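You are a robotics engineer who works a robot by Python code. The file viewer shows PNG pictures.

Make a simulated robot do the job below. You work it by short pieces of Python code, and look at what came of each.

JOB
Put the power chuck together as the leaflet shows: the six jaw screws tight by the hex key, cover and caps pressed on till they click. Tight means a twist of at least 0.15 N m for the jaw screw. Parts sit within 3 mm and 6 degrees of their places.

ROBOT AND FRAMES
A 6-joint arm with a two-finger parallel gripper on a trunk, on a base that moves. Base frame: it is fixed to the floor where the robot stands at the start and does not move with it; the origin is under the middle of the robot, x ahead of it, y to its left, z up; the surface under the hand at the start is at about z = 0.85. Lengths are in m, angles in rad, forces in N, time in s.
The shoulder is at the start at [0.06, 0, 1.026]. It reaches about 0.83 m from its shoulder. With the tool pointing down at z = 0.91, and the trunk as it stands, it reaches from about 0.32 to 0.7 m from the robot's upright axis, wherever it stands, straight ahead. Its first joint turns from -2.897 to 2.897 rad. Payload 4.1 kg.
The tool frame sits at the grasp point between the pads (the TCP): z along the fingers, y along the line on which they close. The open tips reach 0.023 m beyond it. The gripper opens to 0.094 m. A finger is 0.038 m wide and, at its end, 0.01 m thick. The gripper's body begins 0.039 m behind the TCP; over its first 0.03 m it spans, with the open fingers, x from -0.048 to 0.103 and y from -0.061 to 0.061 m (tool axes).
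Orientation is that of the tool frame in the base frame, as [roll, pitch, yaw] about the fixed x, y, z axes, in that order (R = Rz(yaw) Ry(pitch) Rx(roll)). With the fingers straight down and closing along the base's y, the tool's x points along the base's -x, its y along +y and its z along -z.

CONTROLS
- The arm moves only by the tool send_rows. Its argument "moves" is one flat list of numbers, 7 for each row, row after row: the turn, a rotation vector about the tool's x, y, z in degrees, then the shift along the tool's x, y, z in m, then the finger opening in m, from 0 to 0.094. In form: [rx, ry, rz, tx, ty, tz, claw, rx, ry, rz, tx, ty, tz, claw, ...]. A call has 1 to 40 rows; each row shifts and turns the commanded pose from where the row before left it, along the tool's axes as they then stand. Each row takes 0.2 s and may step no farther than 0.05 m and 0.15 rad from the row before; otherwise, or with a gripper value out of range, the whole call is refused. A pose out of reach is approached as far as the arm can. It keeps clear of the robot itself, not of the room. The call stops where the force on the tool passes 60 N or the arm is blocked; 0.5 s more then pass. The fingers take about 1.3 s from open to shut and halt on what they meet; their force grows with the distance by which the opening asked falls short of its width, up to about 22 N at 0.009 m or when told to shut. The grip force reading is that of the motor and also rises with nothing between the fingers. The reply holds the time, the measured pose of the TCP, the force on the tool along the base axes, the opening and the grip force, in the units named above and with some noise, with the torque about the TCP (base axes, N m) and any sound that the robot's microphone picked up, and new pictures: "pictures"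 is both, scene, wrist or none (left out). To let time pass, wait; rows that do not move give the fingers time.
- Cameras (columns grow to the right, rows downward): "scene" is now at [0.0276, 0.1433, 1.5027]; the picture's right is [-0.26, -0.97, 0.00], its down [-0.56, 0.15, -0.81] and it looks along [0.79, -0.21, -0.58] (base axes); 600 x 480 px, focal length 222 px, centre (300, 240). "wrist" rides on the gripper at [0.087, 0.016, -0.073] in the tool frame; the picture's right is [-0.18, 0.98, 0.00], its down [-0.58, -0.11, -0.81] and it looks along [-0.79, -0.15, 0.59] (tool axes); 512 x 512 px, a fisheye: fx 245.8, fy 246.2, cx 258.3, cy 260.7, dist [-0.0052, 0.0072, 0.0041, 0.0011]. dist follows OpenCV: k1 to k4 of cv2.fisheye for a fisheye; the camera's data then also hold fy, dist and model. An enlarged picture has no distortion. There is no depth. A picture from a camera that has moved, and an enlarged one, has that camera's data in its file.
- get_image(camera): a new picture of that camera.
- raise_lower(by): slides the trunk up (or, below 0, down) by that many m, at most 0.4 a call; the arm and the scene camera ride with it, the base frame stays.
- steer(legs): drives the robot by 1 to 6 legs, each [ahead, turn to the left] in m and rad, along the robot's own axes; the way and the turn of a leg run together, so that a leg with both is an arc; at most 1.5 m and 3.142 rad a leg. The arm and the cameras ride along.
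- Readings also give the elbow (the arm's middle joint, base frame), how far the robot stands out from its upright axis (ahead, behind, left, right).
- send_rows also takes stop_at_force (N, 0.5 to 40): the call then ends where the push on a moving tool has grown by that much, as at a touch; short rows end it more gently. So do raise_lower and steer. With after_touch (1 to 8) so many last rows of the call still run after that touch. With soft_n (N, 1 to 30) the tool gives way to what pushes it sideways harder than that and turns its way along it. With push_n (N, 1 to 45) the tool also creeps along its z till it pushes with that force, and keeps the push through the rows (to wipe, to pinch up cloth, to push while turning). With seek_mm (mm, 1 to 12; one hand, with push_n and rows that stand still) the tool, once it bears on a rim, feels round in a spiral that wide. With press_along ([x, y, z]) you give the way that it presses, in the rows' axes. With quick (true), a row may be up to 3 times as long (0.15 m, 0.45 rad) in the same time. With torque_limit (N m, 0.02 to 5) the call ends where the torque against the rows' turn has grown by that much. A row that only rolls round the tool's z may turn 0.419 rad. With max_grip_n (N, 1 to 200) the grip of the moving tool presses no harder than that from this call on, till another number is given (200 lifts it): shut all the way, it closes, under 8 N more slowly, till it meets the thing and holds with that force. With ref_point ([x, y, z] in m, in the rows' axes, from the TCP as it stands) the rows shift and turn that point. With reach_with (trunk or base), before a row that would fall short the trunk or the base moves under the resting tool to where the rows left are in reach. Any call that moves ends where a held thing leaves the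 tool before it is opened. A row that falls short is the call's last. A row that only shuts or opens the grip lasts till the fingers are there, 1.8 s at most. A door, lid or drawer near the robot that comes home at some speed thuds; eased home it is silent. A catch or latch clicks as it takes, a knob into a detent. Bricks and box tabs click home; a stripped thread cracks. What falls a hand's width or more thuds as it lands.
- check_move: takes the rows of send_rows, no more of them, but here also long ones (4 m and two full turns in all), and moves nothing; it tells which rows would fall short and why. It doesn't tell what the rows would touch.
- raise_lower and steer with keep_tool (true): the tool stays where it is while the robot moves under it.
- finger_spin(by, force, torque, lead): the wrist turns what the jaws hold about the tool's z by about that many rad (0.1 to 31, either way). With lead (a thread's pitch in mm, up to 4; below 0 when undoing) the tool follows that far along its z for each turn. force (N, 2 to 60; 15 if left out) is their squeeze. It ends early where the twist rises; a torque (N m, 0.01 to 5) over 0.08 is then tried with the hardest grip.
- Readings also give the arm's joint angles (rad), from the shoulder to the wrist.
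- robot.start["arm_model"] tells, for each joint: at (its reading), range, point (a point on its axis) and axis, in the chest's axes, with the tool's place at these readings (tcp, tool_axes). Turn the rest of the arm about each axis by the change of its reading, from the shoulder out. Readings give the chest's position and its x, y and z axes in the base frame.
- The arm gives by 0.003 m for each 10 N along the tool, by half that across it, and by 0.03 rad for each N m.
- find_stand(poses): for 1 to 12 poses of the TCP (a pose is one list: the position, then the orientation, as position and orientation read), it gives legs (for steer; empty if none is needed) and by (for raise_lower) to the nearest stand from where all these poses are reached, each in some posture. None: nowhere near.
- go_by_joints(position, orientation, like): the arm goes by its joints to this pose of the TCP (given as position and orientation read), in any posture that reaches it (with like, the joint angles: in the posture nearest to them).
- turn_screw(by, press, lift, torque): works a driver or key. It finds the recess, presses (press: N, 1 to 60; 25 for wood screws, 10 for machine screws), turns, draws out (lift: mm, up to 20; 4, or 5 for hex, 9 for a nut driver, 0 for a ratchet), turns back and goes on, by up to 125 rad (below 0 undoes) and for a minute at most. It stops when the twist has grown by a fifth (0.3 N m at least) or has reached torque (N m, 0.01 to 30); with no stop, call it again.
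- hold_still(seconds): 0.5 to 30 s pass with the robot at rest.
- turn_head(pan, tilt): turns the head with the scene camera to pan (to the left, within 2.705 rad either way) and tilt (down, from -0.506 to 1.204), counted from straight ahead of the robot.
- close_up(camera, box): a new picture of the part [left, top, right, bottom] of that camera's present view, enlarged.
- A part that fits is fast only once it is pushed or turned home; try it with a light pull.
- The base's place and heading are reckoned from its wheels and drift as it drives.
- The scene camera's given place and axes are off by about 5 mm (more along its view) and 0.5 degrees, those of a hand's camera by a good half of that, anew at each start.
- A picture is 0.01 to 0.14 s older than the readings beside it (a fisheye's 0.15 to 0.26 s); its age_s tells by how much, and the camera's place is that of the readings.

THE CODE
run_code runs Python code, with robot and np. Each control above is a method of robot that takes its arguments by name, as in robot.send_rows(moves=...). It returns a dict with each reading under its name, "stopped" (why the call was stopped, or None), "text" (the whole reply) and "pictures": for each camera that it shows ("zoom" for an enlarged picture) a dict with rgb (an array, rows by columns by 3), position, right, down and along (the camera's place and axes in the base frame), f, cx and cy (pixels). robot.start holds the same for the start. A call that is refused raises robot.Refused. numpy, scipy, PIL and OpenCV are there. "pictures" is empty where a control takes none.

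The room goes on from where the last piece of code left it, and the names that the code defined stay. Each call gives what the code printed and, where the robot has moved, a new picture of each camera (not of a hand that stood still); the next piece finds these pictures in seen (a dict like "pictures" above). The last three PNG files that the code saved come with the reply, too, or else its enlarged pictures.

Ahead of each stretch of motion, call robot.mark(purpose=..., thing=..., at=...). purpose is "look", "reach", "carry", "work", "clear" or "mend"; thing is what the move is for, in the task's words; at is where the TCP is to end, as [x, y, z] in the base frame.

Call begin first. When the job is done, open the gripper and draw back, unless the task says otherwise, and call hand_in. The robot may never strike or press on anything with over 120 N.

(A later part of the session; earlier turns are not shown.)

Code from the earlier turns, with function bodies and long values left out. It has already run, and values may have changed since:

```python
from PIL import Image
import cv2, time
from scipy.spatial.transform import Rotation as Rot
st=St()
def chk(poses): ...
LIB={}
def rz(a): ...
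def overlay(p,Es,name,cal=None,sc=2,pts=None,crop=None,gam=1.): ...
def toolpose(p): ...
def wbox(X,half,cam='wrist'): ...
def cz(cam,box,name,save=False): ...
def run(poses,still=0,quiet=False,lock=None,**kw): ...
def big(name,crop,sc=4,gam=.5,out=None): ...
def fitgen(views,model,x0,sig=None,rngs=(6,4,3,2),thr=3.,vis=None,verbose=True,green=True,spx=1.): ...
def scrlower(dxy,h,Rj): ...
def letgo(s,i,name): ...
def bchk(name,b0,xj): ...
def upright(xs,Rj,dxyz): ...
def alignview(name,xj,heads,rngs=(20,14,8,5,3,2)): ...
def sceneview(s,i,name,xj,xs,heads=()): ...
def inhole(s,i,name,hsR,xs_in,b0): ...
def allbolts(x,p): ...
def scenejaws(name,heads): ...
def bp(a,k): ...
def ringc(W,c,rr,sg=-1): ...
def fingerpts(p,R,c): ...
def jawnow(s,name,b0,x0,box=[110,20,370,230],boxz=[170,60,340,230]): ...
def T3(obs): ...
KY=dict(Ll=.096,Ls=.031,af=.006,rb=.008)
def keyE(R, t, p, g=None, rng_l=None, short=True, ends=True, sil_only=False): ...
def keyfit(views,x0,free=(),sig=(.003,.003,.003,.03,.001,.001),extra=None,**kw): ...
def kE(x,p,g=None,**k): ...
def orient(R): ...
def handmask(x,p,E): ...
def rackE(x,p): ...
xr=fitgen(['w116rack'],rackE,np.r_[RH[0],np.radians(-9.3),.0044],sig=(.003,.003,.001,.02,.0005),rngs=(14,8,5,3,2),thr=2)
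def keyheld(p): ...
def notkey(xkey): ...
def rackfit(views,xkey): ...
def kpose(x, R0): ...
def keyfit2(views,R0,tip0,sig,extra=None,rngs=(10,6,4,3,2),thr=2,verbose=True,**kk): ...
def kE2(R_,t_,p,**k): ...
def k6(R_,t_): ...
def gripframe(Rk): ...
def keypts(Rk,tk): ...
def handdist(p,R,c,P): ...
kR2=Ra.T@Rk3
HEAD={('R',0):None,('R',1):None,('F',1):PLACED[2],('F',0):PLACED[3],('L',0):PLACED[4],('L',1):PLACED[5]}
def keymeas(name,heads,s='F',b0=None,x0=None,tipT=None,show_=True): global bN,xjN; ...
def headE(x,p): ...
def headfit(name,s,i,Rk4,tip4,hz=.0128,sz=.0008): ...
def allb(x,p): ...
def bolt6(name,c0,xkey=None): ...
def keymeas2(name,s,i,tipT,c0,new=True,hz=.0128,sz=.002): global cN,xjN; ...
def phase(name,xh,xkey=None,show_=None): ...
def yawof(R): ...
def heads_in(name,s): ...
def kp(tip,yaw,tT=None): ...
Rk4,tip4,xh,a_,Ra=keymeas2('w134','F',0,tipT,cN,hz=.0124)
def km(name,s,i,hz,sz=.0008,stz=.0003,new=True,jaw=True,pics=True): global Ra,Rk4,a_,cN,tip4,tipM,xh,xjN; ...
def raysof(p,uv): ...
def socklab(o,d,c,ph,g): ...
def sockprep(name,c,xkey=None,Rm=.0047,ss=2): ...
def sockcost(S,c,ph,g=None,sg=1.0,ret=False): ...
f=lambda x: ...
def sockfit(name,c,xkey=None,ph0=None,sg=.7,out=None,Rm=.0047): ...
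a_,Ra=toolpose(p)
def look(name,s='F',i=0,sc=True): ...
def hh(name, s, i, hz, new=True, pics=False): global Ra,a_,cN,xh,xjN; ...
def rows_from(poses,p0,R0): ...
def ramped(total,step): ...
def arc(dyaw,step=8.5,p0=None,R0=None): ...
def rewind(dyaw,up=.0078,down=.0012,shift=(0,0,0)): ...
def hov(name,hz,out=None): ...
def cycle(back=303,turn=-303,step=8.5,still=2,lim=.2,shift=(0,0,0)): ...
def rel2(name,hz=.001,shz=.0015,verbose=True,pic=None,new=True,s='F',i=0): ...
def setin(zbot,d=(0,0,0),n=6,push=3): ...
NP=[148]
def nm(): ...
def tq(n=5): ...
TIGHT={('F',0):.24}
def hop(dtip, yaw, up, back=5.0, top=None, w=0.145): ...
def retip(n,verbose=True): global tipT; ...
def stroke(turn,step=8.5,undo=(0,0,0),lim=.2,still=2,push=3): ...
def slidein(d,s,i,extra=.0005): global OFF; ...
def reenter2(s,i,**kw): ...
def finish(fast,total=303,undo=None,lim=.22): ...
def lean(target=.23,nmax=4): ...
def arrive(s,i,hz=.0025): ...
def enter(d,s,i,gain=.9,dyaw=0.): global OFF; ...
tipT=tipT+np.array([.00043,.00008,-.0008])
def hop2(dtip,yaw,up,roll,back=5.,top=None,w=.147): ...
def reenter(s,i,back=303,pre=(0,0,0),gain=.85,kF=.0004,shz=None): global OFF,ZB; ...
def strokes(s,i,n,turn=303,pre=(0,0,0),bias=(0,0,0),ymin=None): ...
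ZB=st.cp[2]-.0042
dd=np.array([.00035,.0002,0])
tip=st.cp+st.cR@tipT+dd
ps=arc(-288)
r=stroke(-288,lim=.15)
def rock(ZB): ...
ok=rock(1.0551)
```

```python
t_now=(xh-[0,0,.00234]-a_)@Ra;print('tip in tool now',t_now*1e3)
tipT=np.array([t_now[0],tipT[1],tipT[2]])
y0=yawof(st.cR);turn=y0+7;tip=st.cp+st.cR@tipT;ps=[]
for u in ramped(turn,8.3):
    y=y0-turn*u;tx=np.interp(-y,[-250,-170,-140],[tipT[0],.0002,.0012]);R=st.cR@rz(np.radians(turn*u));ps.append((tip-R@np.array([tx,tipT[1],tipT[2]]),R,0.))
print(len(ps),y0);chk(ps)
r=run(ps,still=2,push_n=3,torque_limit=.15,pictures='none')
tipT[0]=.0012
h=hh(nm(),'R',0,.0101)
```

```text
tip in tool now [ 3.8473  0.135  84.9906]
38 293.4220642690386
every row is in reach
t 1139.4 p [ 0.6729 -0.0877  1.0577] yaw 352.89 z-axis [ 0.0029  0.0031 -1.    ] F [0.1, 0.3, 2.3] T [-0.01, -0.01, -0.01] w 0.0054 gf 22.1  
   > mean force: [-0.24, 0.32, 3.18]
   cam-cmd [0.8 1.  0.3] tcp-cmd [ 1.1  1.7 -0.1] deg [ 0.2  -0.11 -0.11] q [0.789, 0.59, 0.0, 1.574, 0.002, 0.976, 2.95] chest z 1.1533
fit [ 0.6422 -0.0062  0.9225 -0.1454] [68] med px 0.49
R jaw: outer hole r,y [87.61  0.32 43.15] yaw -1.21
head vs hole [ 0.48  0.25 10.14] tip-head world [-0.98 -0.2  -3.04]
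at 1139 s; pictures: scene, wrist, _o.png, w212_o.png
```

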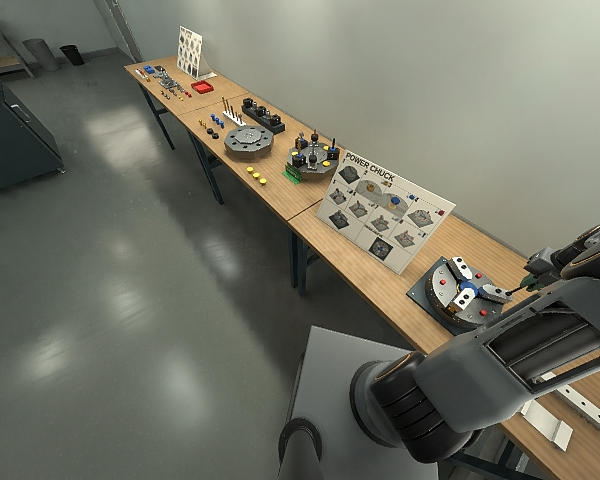

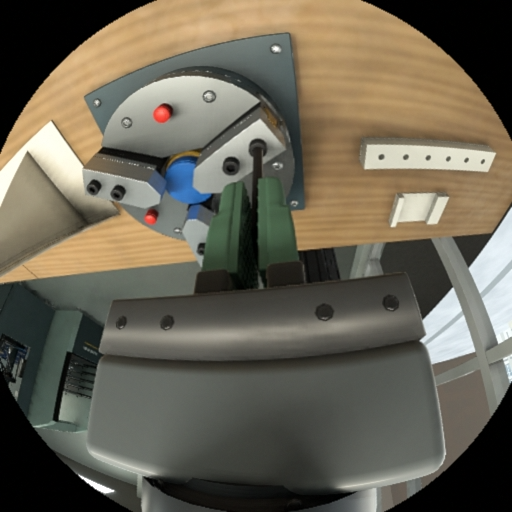

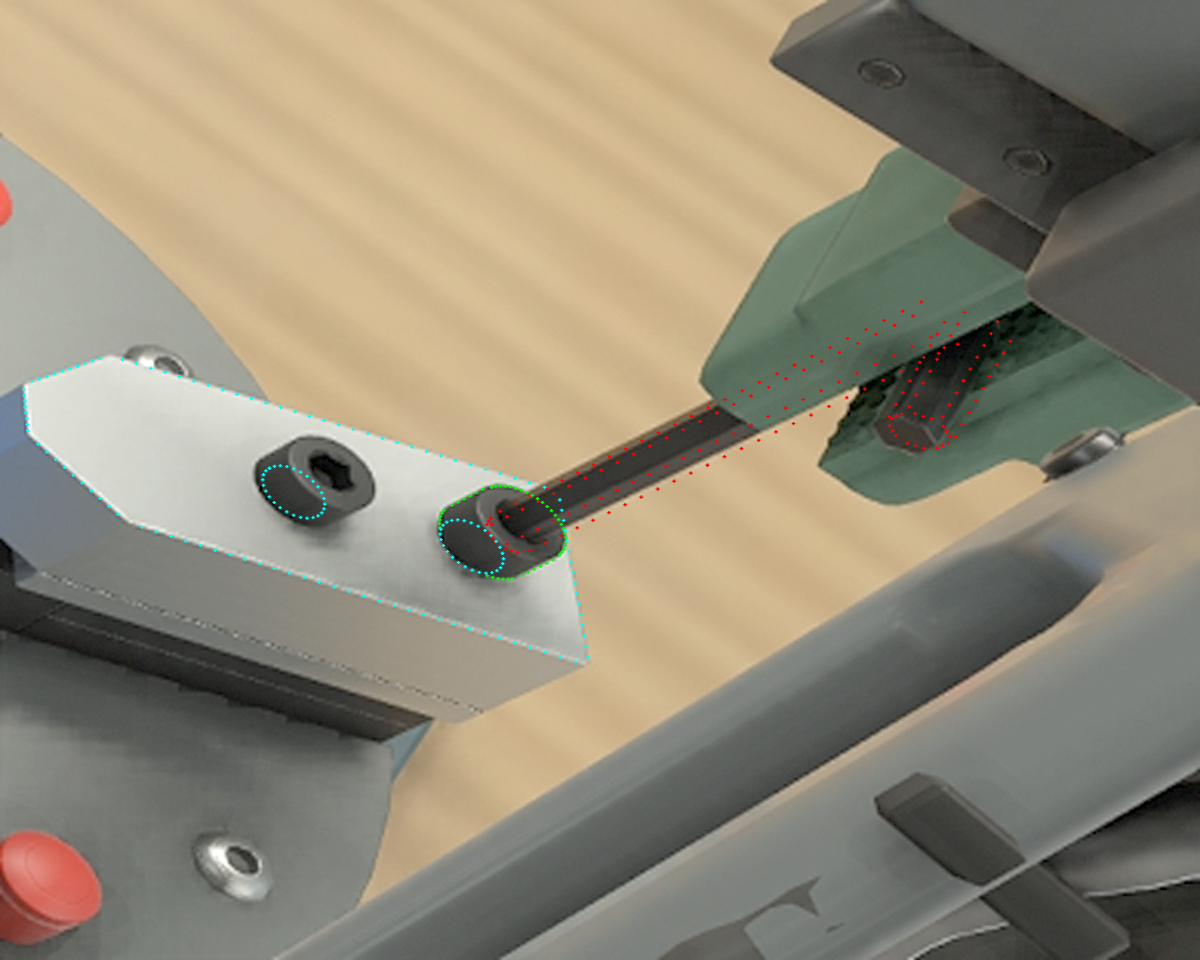

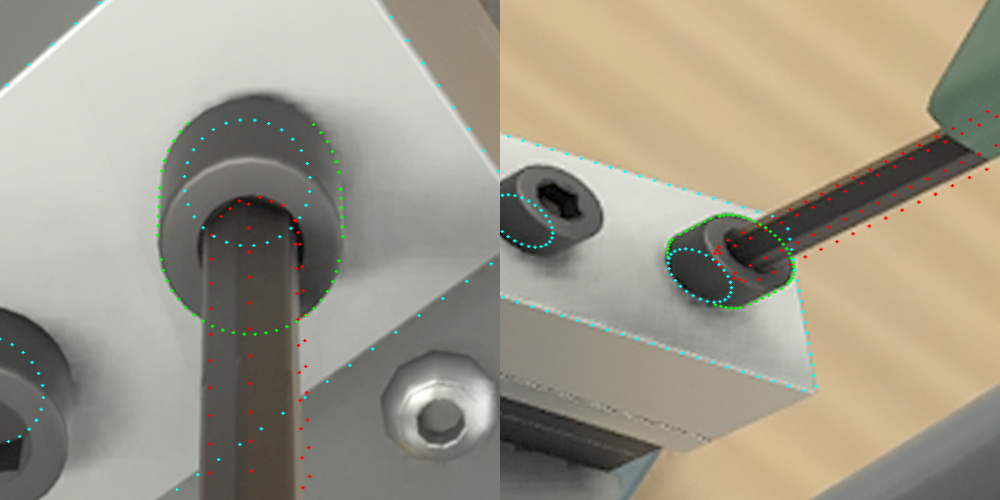

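```python
tipT=np.array([.00215,.0002,.087]);ZB=st.cp[2]
r=run(rewind(303,up=.009,down=.0014),still=3,pictures='none')
n=nm();cz('wrist',[215,105,300,190],n);cz('wrist',[150,40,350,240],n+'b');cz('scene',wbox(HEAD[('R',0)]+[0,0,.003],12,'scene'),n+'z');cz('scene',wbox(HEAD[('R',0)]+[0,0,.04],30,'scene'),n+'s')
p=LIB[n];a,R=toolpose(p);Rk=R@kR2
Rk4,tk4,tip4=keyfit2([n],Rk,a+R@tipT,(.002,.002,.0001,.02,.02,.08),rngs=(14,10,6,4,3,2),sil_only=True,short=False,rng_l=(.04,.0895),verbose=True)
print((tip4-a)@R*1e3);tipT=(tip4-a)@R;retip(n)
overlay(p,[kE2(Rk,a+R@tipT-Rk[:,1]*KY['Ll'],p)],n+'_w',sc=3,gam=.5,crop=(150,150,380,420))
d,c=rel2(n,.002,shz=.002,s='R',i=0,new=False,pic=True)
big(n+'s',[100,60,600,380],sc=2,gam=.5,out=n+'_s')
```

```text
t 1144.2 p [ 0.6737 -0.087   1.0642] yaw 296.21 z-axis [-0.0011  0.0025 -1.    ] F [-1.3, 0.3, -0.3] T [-0.04, 0.0, 0.01] w 0.0054 gf 21.8  
   > mean force: [0.16, 0.08, -0.06]
   cam-cmd [-1.3 -1.1 -2.8] tcp-cmd [-0.8 -2.  -1.3] deg [0.16 0.12 0.21] q [0.784, 0.586, 0.0, 1.559, 0.002, 0.998, -2.337] chest z 1.1533
fit [ 0.6743 -0.0886  0.9772  0.0023  0.0064  0.0293] [51] med px 0.26
[ 1.909   0.2222 86.9978]
tip in tool [ 2.05  0.31 87.  ] was [ 1.91  0.22 87.  ] twist 5.2
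w213 wrist only [0.98 0.08 2.  ] scene lateral -0.48 k -0.38 -> tip-head [0.91 0.31 1.53] tool [ 0.12 -0.96]
at 1144 s; pictures: scene, wrist, w213_w.png, w213_r.png, w213_s.png
```

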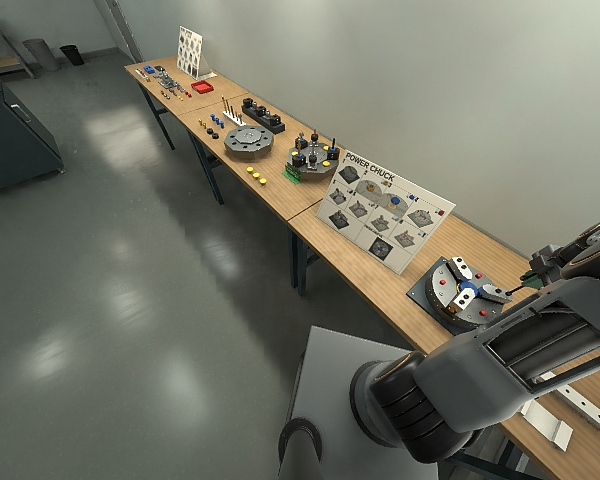

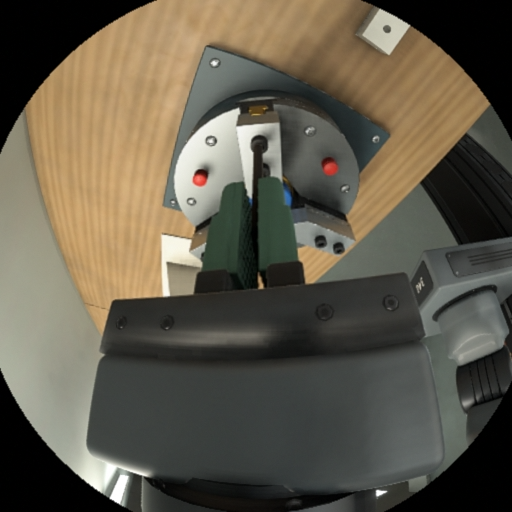

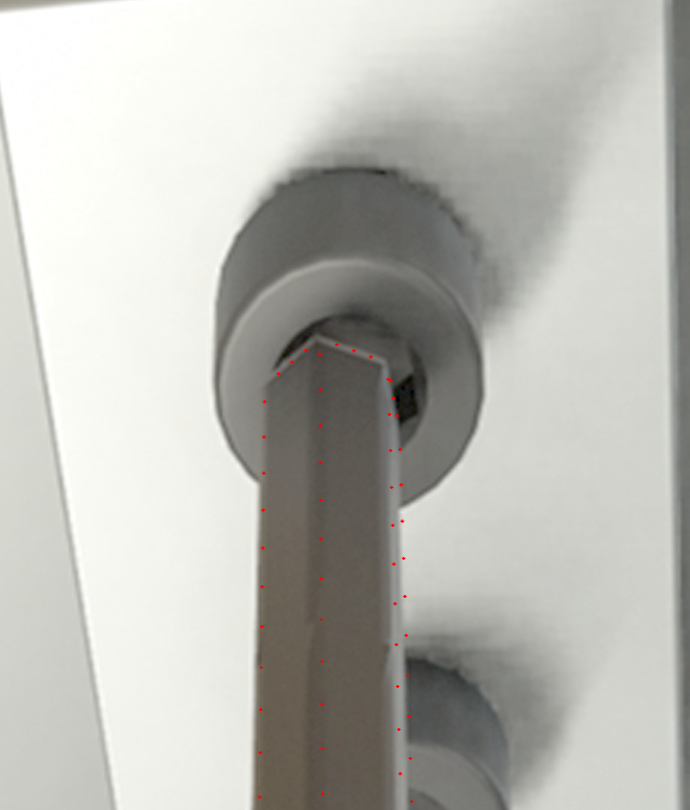

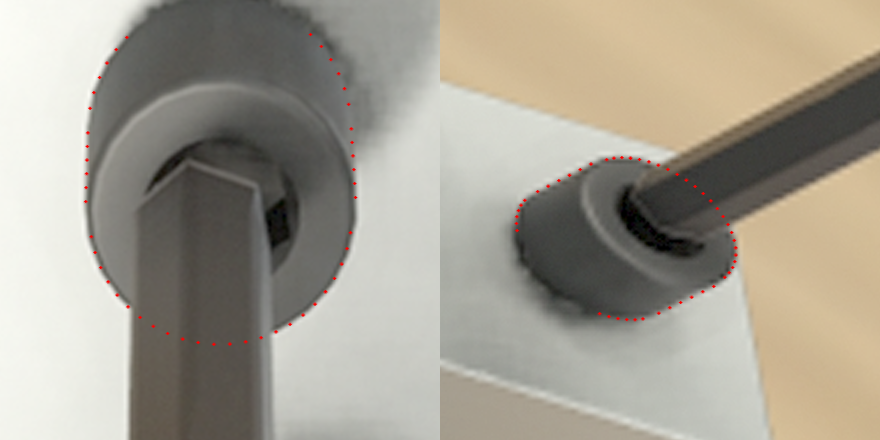

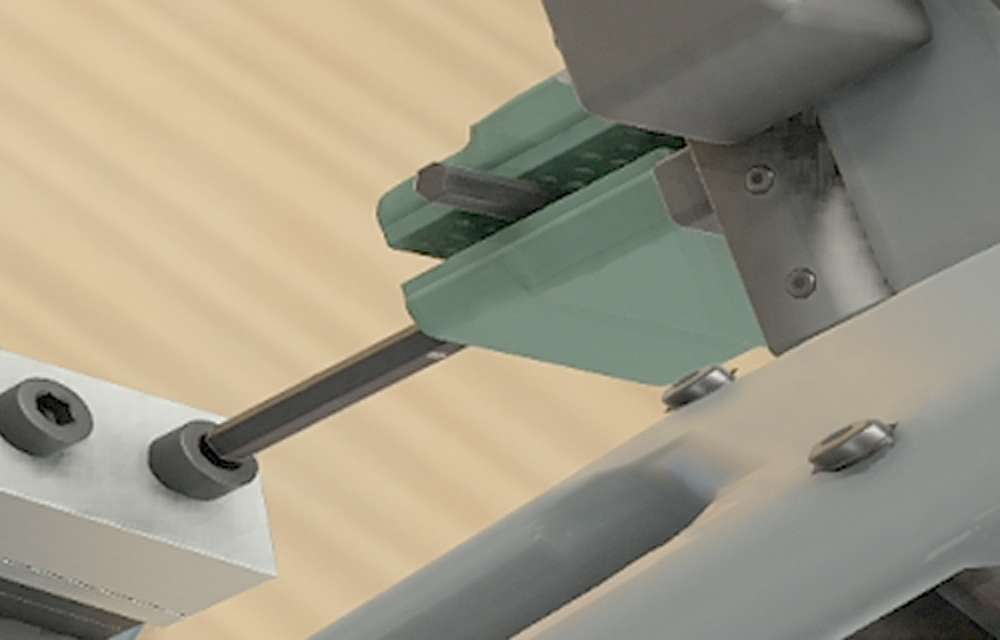

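```python
tipT=tipT+np.array([-.00068,-.00012,.0013]);retip(n);d,c=rel2(n,.0017,shz=.0005,s='R',i=0,new=False)
robot.mark(purpose='work',thing='right outer jaw screw, turned in by the hex key',at=[float(v) for v in st.cp-d-[0,0,.0046]])
dd=np.r_[-d[:2]*.85,0]
r=run([(st.cp+dd,st.cR,0.),(st.cp+dd-[0,0,.001],st.cR,0.)],still=5,push_n=3,pictures='none',quiet=True);gap=st.cp[2]-ZB;print(gap*1e3,r.get('mean force'))
if gap<.002:
    r=stroke(-303,undo=dd*.3,lim=.15);h=hh(nm(),'R',0,.0091)
else: rel2(nm(),0,shz=.0001,s='R',i=0,pic=True)
```

```text
tip in tool [ 1.41  0.22 88.3 ] was [ 1.37  0.19 88.3 ] twist 5.8
w213 wrist only [0.89 0.23 1.7 ] scene lateral -0.38 k -0.38 -> tip-head [0.87 0.31 1.54] tool [ 0.1  -0.91]
-0.6109451162417123 [0.0, -0.21, 0.95]
stroke t 1153.7 turned 303 to yaw 352.8 z 1.0552 F [0.19, 0.24, 3.06] T [-0.01, -0.03, 0.05] w 0.0054  []
fit [ 0.6409 -0.0077  0.9213 -0.1466] [63] med px 0.54
R jaw: outer hole r,y [87.49  0.46 43.03] yaw -1.21
head vs hole [0.5  0.28 9.16] tip-head world [-0.82 -0.06 -6.59]
at 1154 s; pictures: scene, wrist, _o.png, w214_o.png
```

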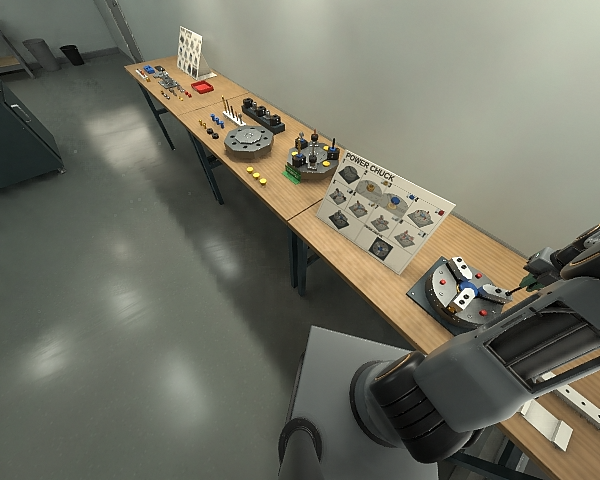

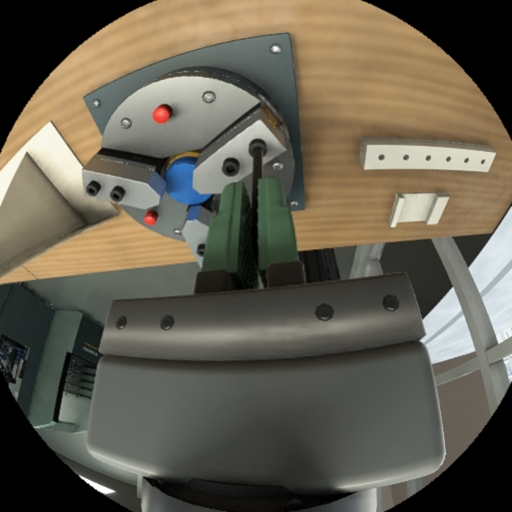

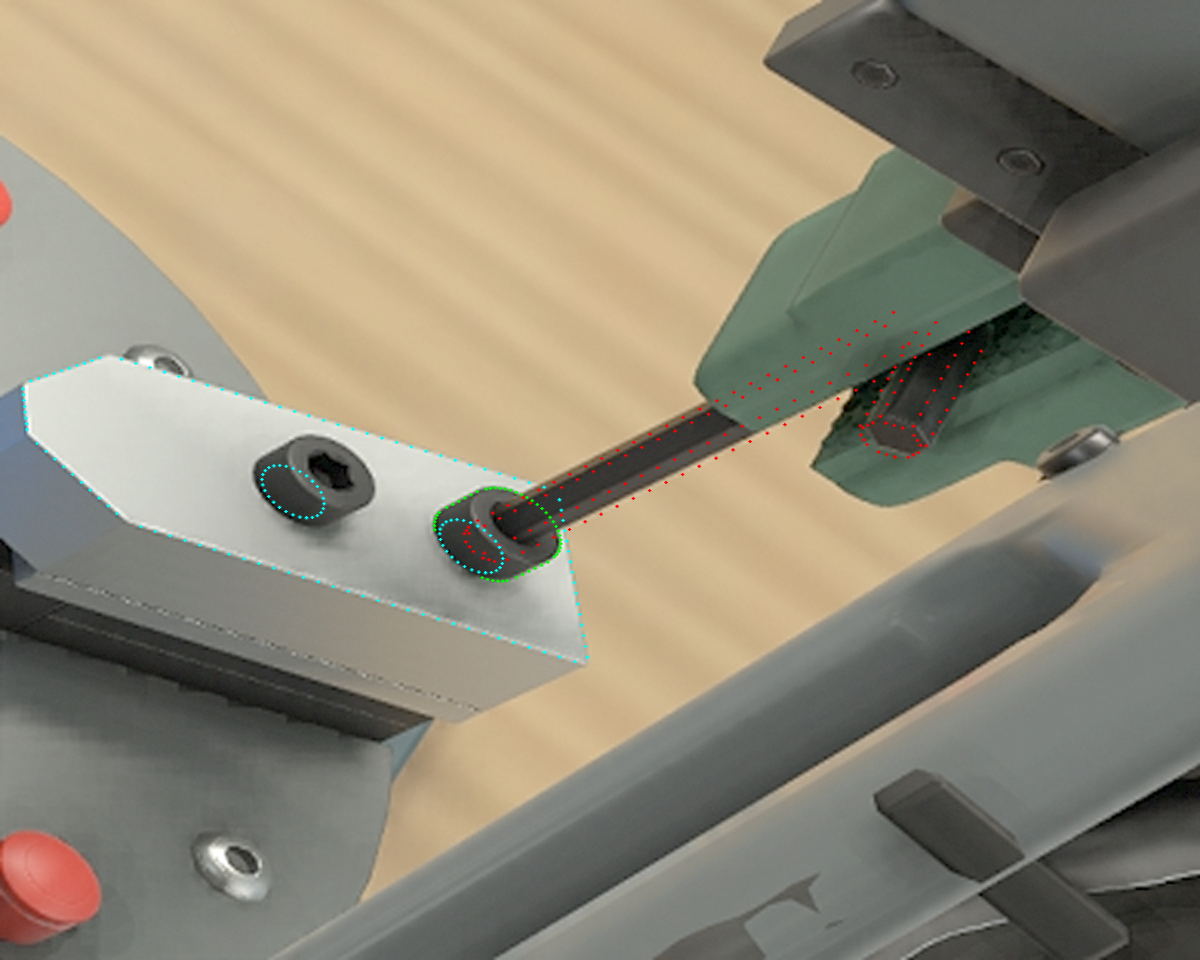

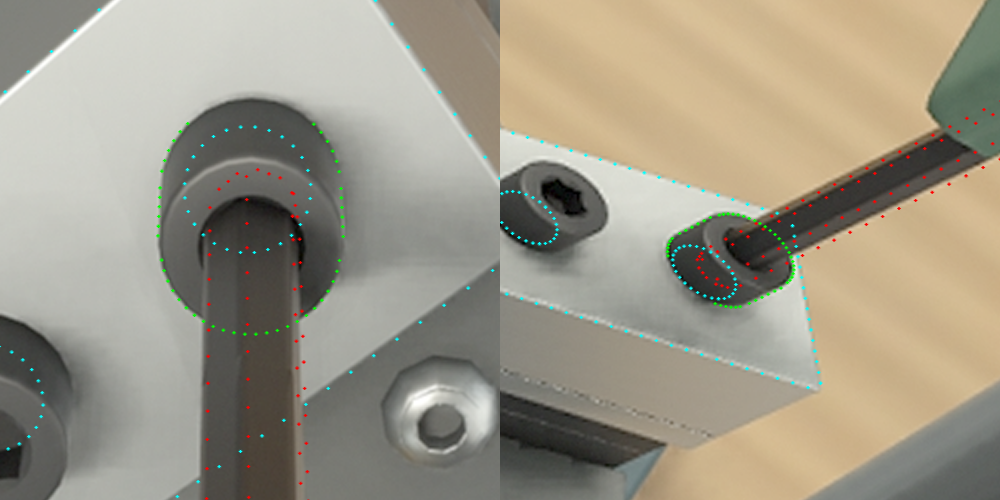

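```python
tipT=np.array([.0021,.0003,.087])
if reenter2('R',0,pre=(-.0002,0,0)):
    r=finish(220)
    if r['stopped']: TIGHT[('R',0)]=lean()
    h=hh(nm(),'R',0,.0081)
print(TIGHT)
```

```text
w215 wrist only [ 0.18 -0.33  1.7 ] scene lateral -0.75 k -0.38 -> tip-head [0.06 0.07 0.86] tool [-0.04 -0.09]
set in: over the old bottom by 3.8 mm F [-0.12, 0.23, 2.66]  perm [0.08 0.1 ] OFF [-0.25 -0.06] tipT [ 3.27  0.4  87.  ]
w216 wrist only [ 0.31 -1.05 -0.  ] scene lateral -1.33 k -0.38 -> tip-head [ 0.27 -0.88 -0.35] tool [0.91 0.14]
slid [-0.41  1.36  0.  ] over the bottom by 3.9 mm F [0.14, -1.06, 2.26] [0.7, -0.3, 2.5] None
w217 wrist only [ 0.43 -0.74 -0.  ] scene lateral -1.13 k -0.38 -> tip-head [ 0.39 -0.6  -0.28] tool [ 0.72 -0.1 ]
slid [-0.67  1.02  0.  ] over the bottom by 4.1 mm F [0.34, -1.54, 2.46] [1.4, -2.1, 1.1] None
w218 wrist only [-0.   -0.01 -0.  ] scene lateral -0.78 k -0.38 -> tip-head [-0.02  0.06 -0.16] tool [-0.07 -0.01]
centred but not in
{('F', 0): 0.24, ('F', 1): 0.25, ('L', 1): 0.23, ('L', 0): 0.24, ('R', 1): 0.27}
at 1163 s; pictures: scene, wrist, w216_r.png, w217_r.png, w218_r.png
```

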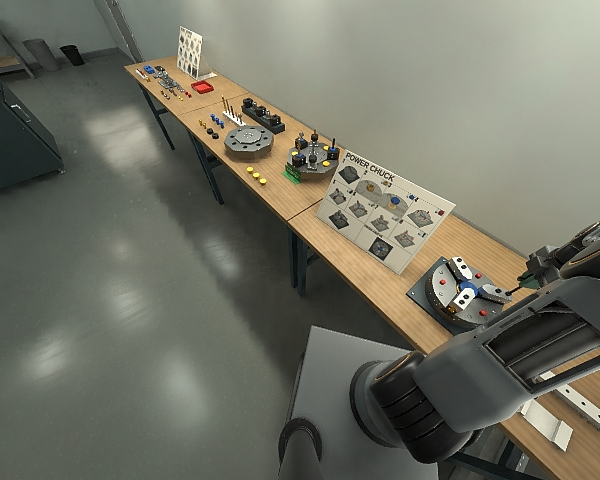

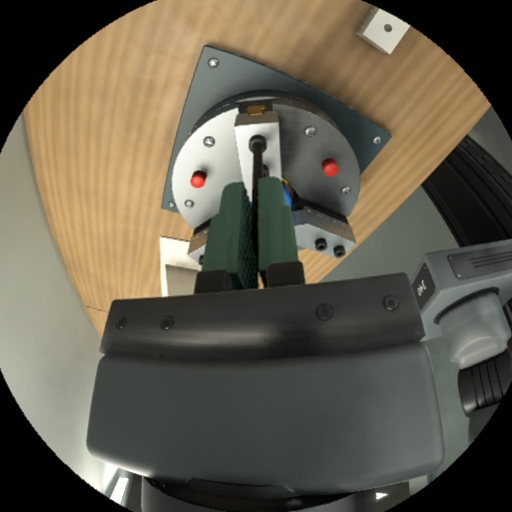

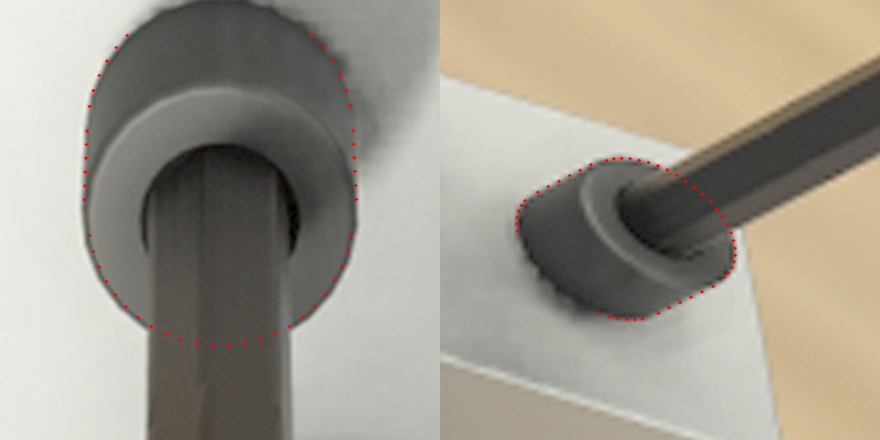

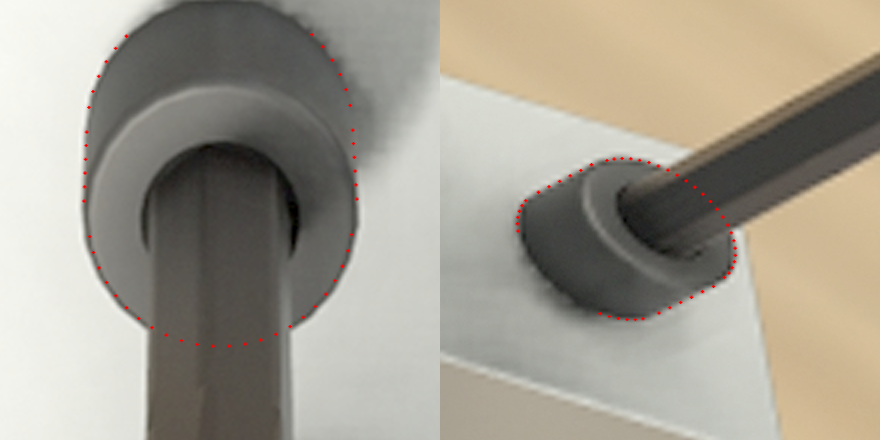

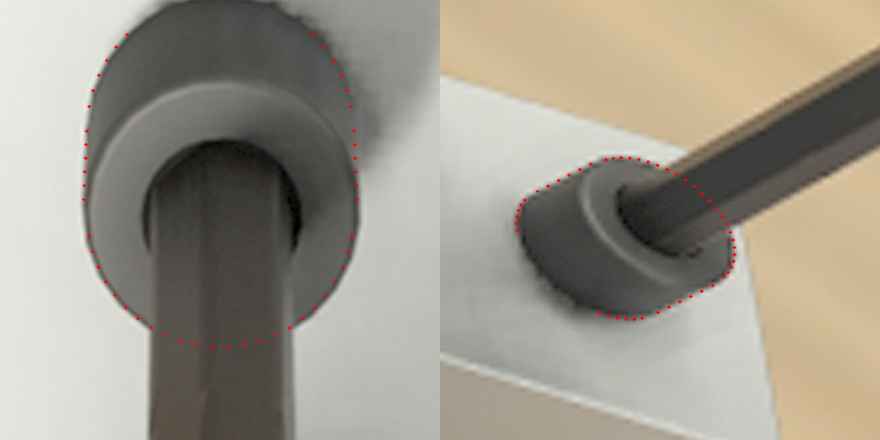

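```python
h=hh(nm(),'R',0,.0092)
n='w%d'%NP[0];q=LIB[n+'sa'];Rk=Ra@kR2
# fit tilt and depth of the key from the scene view, tip held on the socket's axis
def mk(x,p):
    R_=Rot.from_rotvec(Ra[:,1]*x[1]).as_matrix()@Rk@Rot.from_rotvec([0,x[2],0]).as_matrix();tp=xh-[0,0,x[0]]
    return keyE(R_,tp-R_[:,1]*KY['Ll'],p,KY,rng_l=(.04,.082),short=True,ends=True,sil_only=True)
best=None
for d0 in (.001,.003,.0046):
    x=fitgen([n+'sa'],mk,[d0,.03,0.],sig=(.003,.03,.1),rngs=(10,6,4,2),thr=2,vis=lambda x,p,E:(E[:,6]>0)&((E[:,2]<1.03)|(np.linalg.norm((E[:,:3]-xh)[:,:2],axis=1)>.021))&(E[:,2]>.975))
    print('depth %.2f tilt %.1f twist %.1f'%(x[0]*1e3,np.degrees(x[1]),np.degrees(x[2])),'tip in tool',(xh-[0,0,x[0]]-a_)@Ra*1e3)
overlay(q,[mk(x,q)],n+'_k',sc=3,gam=.55,crop=(200,60,560,320))
```

```text
fit [ 0.6404 -0.0062  0.9218 -0.1506] [82] med px 0.47
R jaw: outer hole r,y [88.69  1.03 43.96] yaw -0.58
head vs hole [ 0.38 -0.06  8.73] tip-head world [-0.42  0.9  -2.93]
fit [ 0.0028  0.051  -0.018 ] [70] med px 0.26
depth 2.80 tilt 2.9 twist -1.0 tip in tool [ 4.2715  0.4151 86.8723]
fit [ 0.0028  0.0508 -0.0169] [70] med px 0.26
depth 2.81 tilt 2.9 twist -1.0 tip in tool [ 4.2714  0.4151 86.8812]
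fit [ 0.0028  0.0509 -0.0179] [70] med px 0.25
depth 2.79 tilt 2.9 twist -1.0 tip in tool [ 4.2716  0.4151 86.8615]
at 1163 s; pictures: _o.png, w219_o.png, w219_k.png
```

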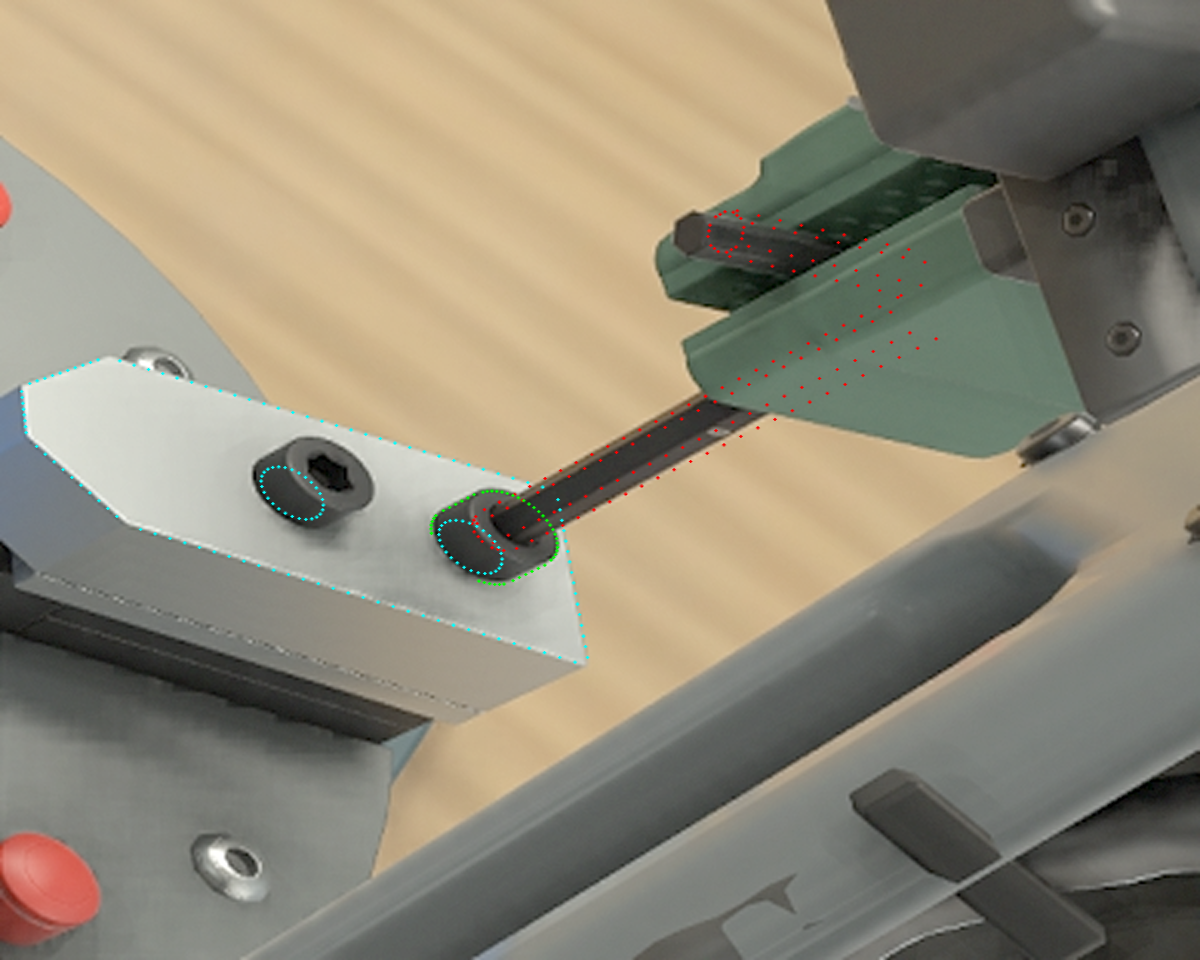

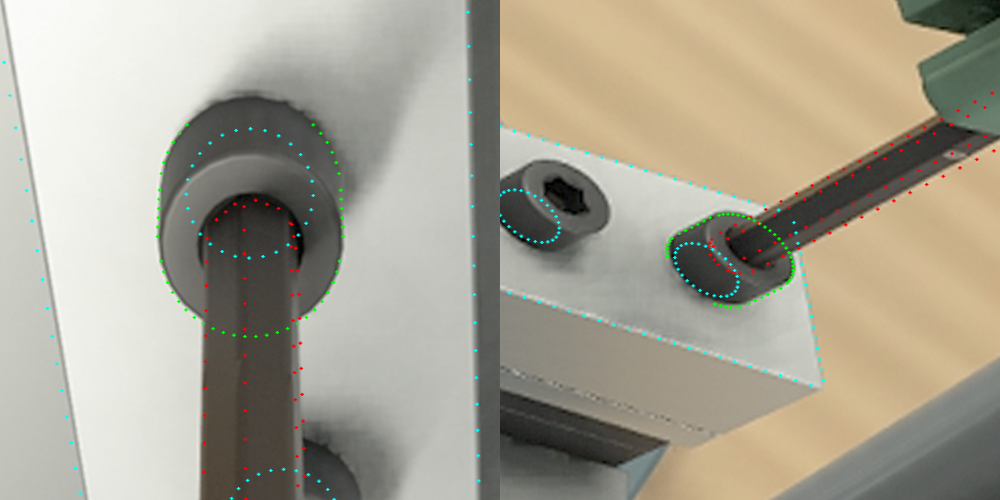

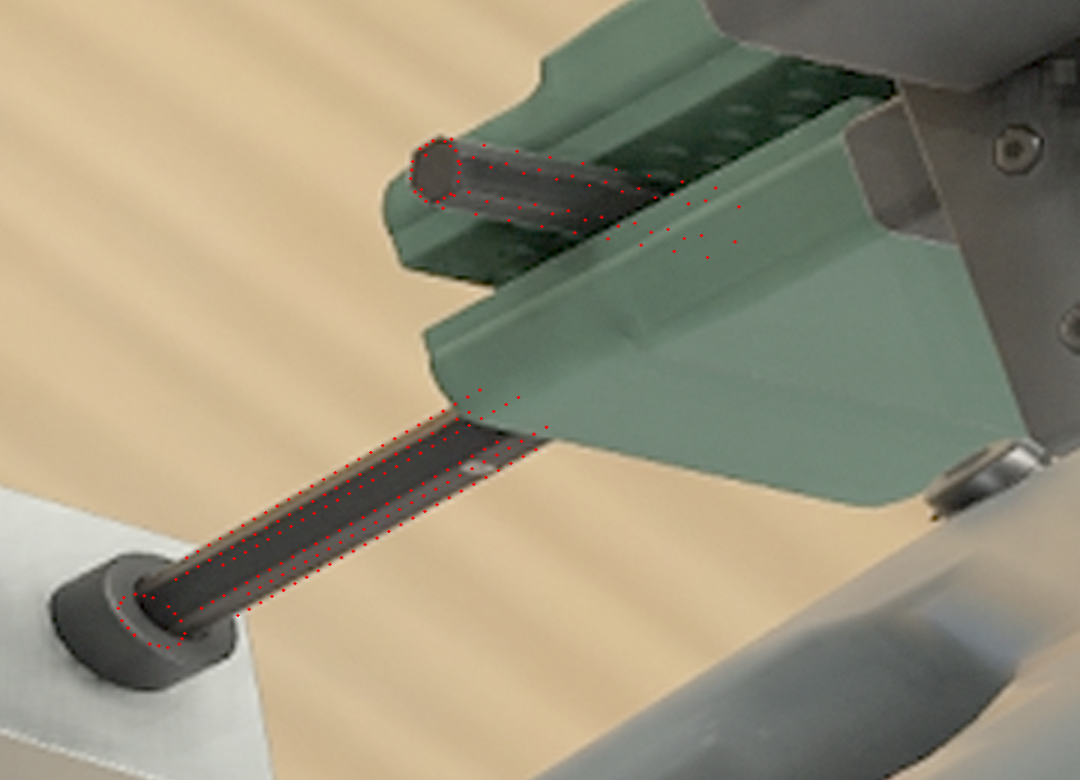

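```python
tipT=np.array([.0042,.0004,.0875])
y0=yawof(st.cR);turn=y0-78;tip=st.cp+st.cR@tipT;ps=[]
for u in ramped(turn,8.3):
    y=y0-turn*u;tx=np.interp(-y,[-y0,-y0+20,-250,-170,-140],[.0042,.0032,.0032,.0006,.0016]);R=st.cR@rz(np.radians(turn*u));ps.append((tip-R@np.array([tx,tipT[1],tipT[2]]),R,0.))
print(len(ps),y0)
robot.mark(purpose='work',thing='right outer jaw screw, tightened by the hex key',at=[float(v) for v in ps[-1][0]])
r=run(ps,still=0,push_n=3.5,torque_limit=.15,pictures='none')
tipT[0]=.0016
if not r['stopped']: r=stroke(-84,step=4.05,lim=.22,still=0,push=3.5)
if r['stopped']: TIGHT[('R',0)]=lean()
h=hh(nm(),'R',0,.0081);print(TIGHT)
```

```text
28 295.9395569111003
t 1169.2 p [ 0.6732 -0.0896  1.0578] yaw 77.63 z-axis [-0.0022 -0.006  -1.    ] F [0.5, 1.6, 3.2] T [0.0, -0.05, 0.0] w 0.0054 gf 22.4  
   cam-cmd [ 1.1 -0.  -0.3] tcp-cmd [-0.4  0.4 -1.2] deg [-0.37  0.14 -0.37] q [0.787, 0.593, 0.0, 1.566, -0.003, 0.984, 1.475] chest z 1.1533
stroke t 1174.0 turned 59 to yaw 19.0 z 1.0581 F [1.2, 0.5, -0.1] T [-0.02, -0.02, 0.07] w 0.0054 stopped in row 16: the torque grew by the amount asked; the commanded pose is now the measured one []
lean 3.0 yaw 16.40 T [0.08, 0.08, 0.23] F [1.35, -1.45, -0.38] w 0.0058 
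fit [ 0.6413 -0.0077  0.9221 -0.1417] [57] med px 0.51
R jaw: outer hole r,y [87.19  0.23 42.54] yaw -1.67
head vs hole [0.44 0.31 8.58] tip-head world [-0.32 -0.18 -2.64]
{('F', 0): 0.24, ('F', 1): 0.25, ('L', 1): 0.23, ('L', 0): 0.24, ('R', 1): 0.27, ('R', 0): 0.23}
at 1175 s; pictures: scene, wrist, _o.png, w220_o.png
```

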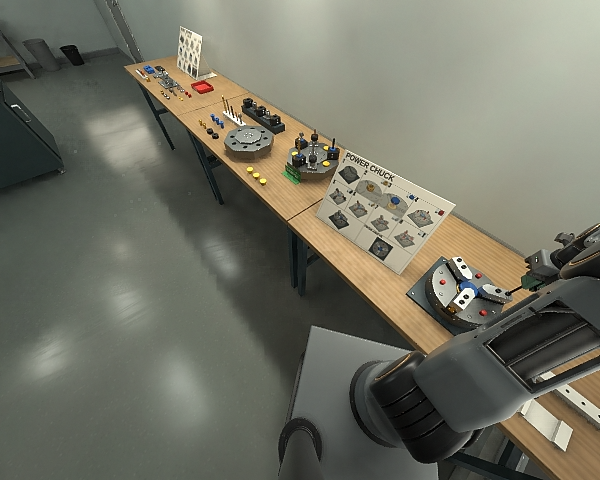

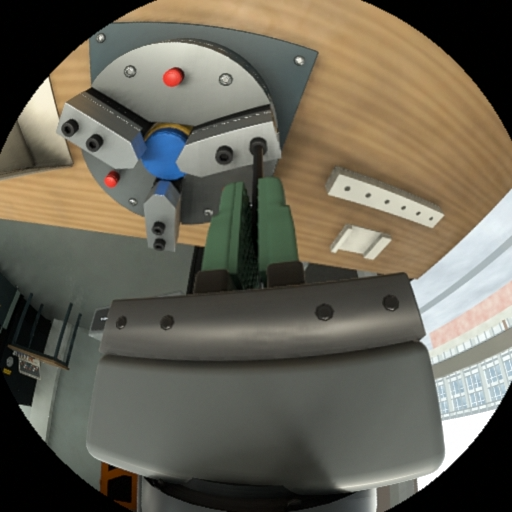

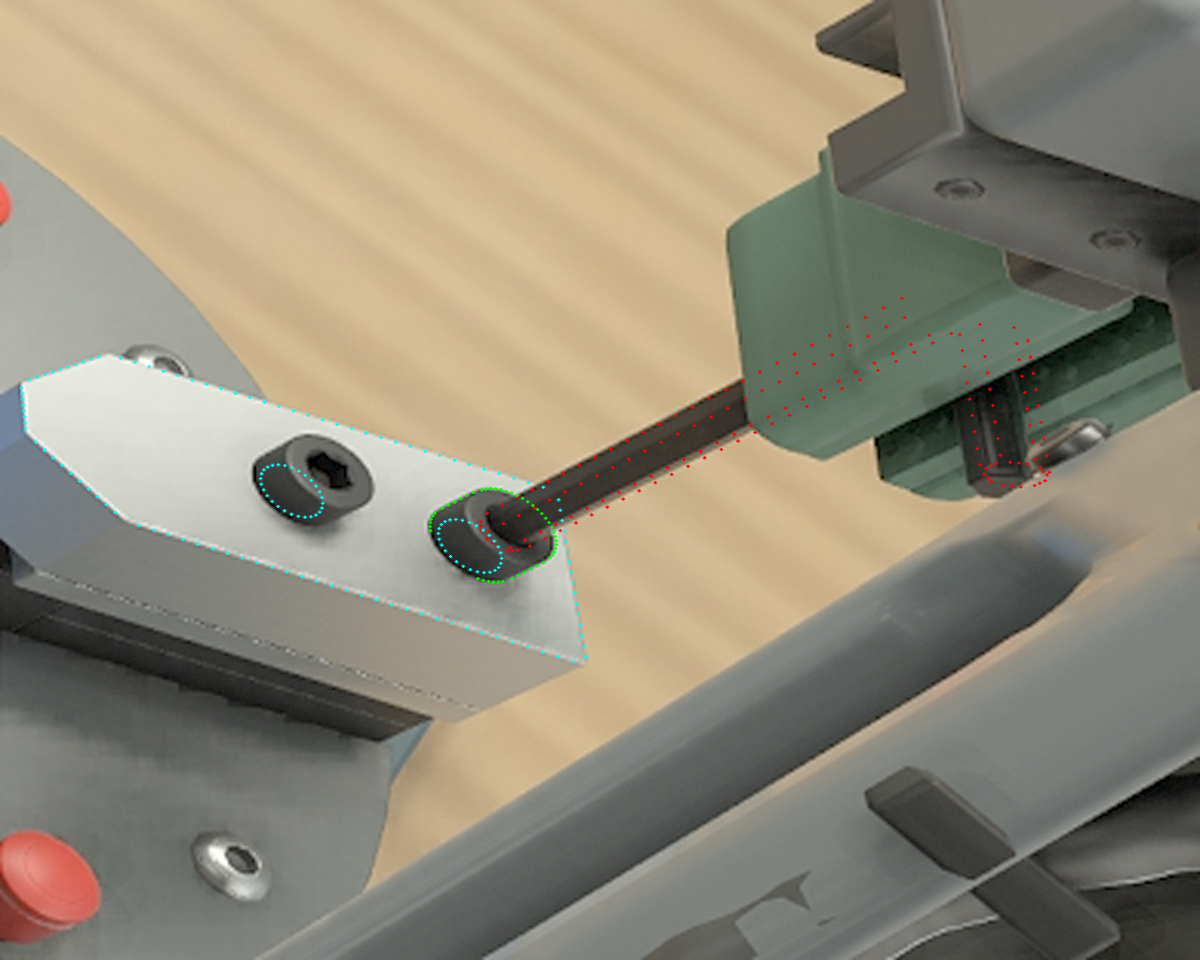

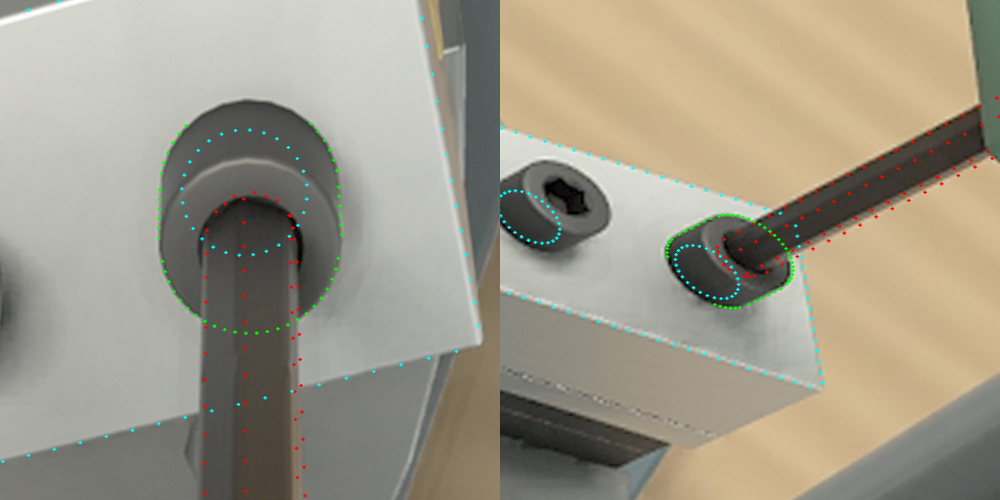

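```python
ks=list(LIB.keys())
names=['s29key','w114key','w115key','w116z','w117','w118','w119b','w120','w122b']
ims=[]
for k in names:
    im=(255*(LIB[k]['rgb']/255.)**.6).astype(np.uint8);im=cv2.resize(im,(500,500 if im.shape[0]==512 else 400));o=np.zeros((500,500,3),np.uint8);o[:im.shape[0]]=im;cv2.putText(o,k,(8,24),0,.8,(255,0,0),2);ims.append(o)
Image.fromarray(np.vstack([np.hstack(ims[i:i+3]) for i in (0,3,6)])).save('oldkey.png')
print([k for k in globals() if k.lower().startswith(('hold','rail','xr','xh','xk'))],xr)
```

```text
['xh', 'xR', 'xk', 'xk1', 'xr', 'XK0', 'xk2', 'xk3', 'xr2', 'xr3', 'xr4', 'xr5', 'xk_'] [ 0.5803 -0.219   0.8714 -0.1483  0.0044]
at 1175 s; pictures: oldkey.png
```

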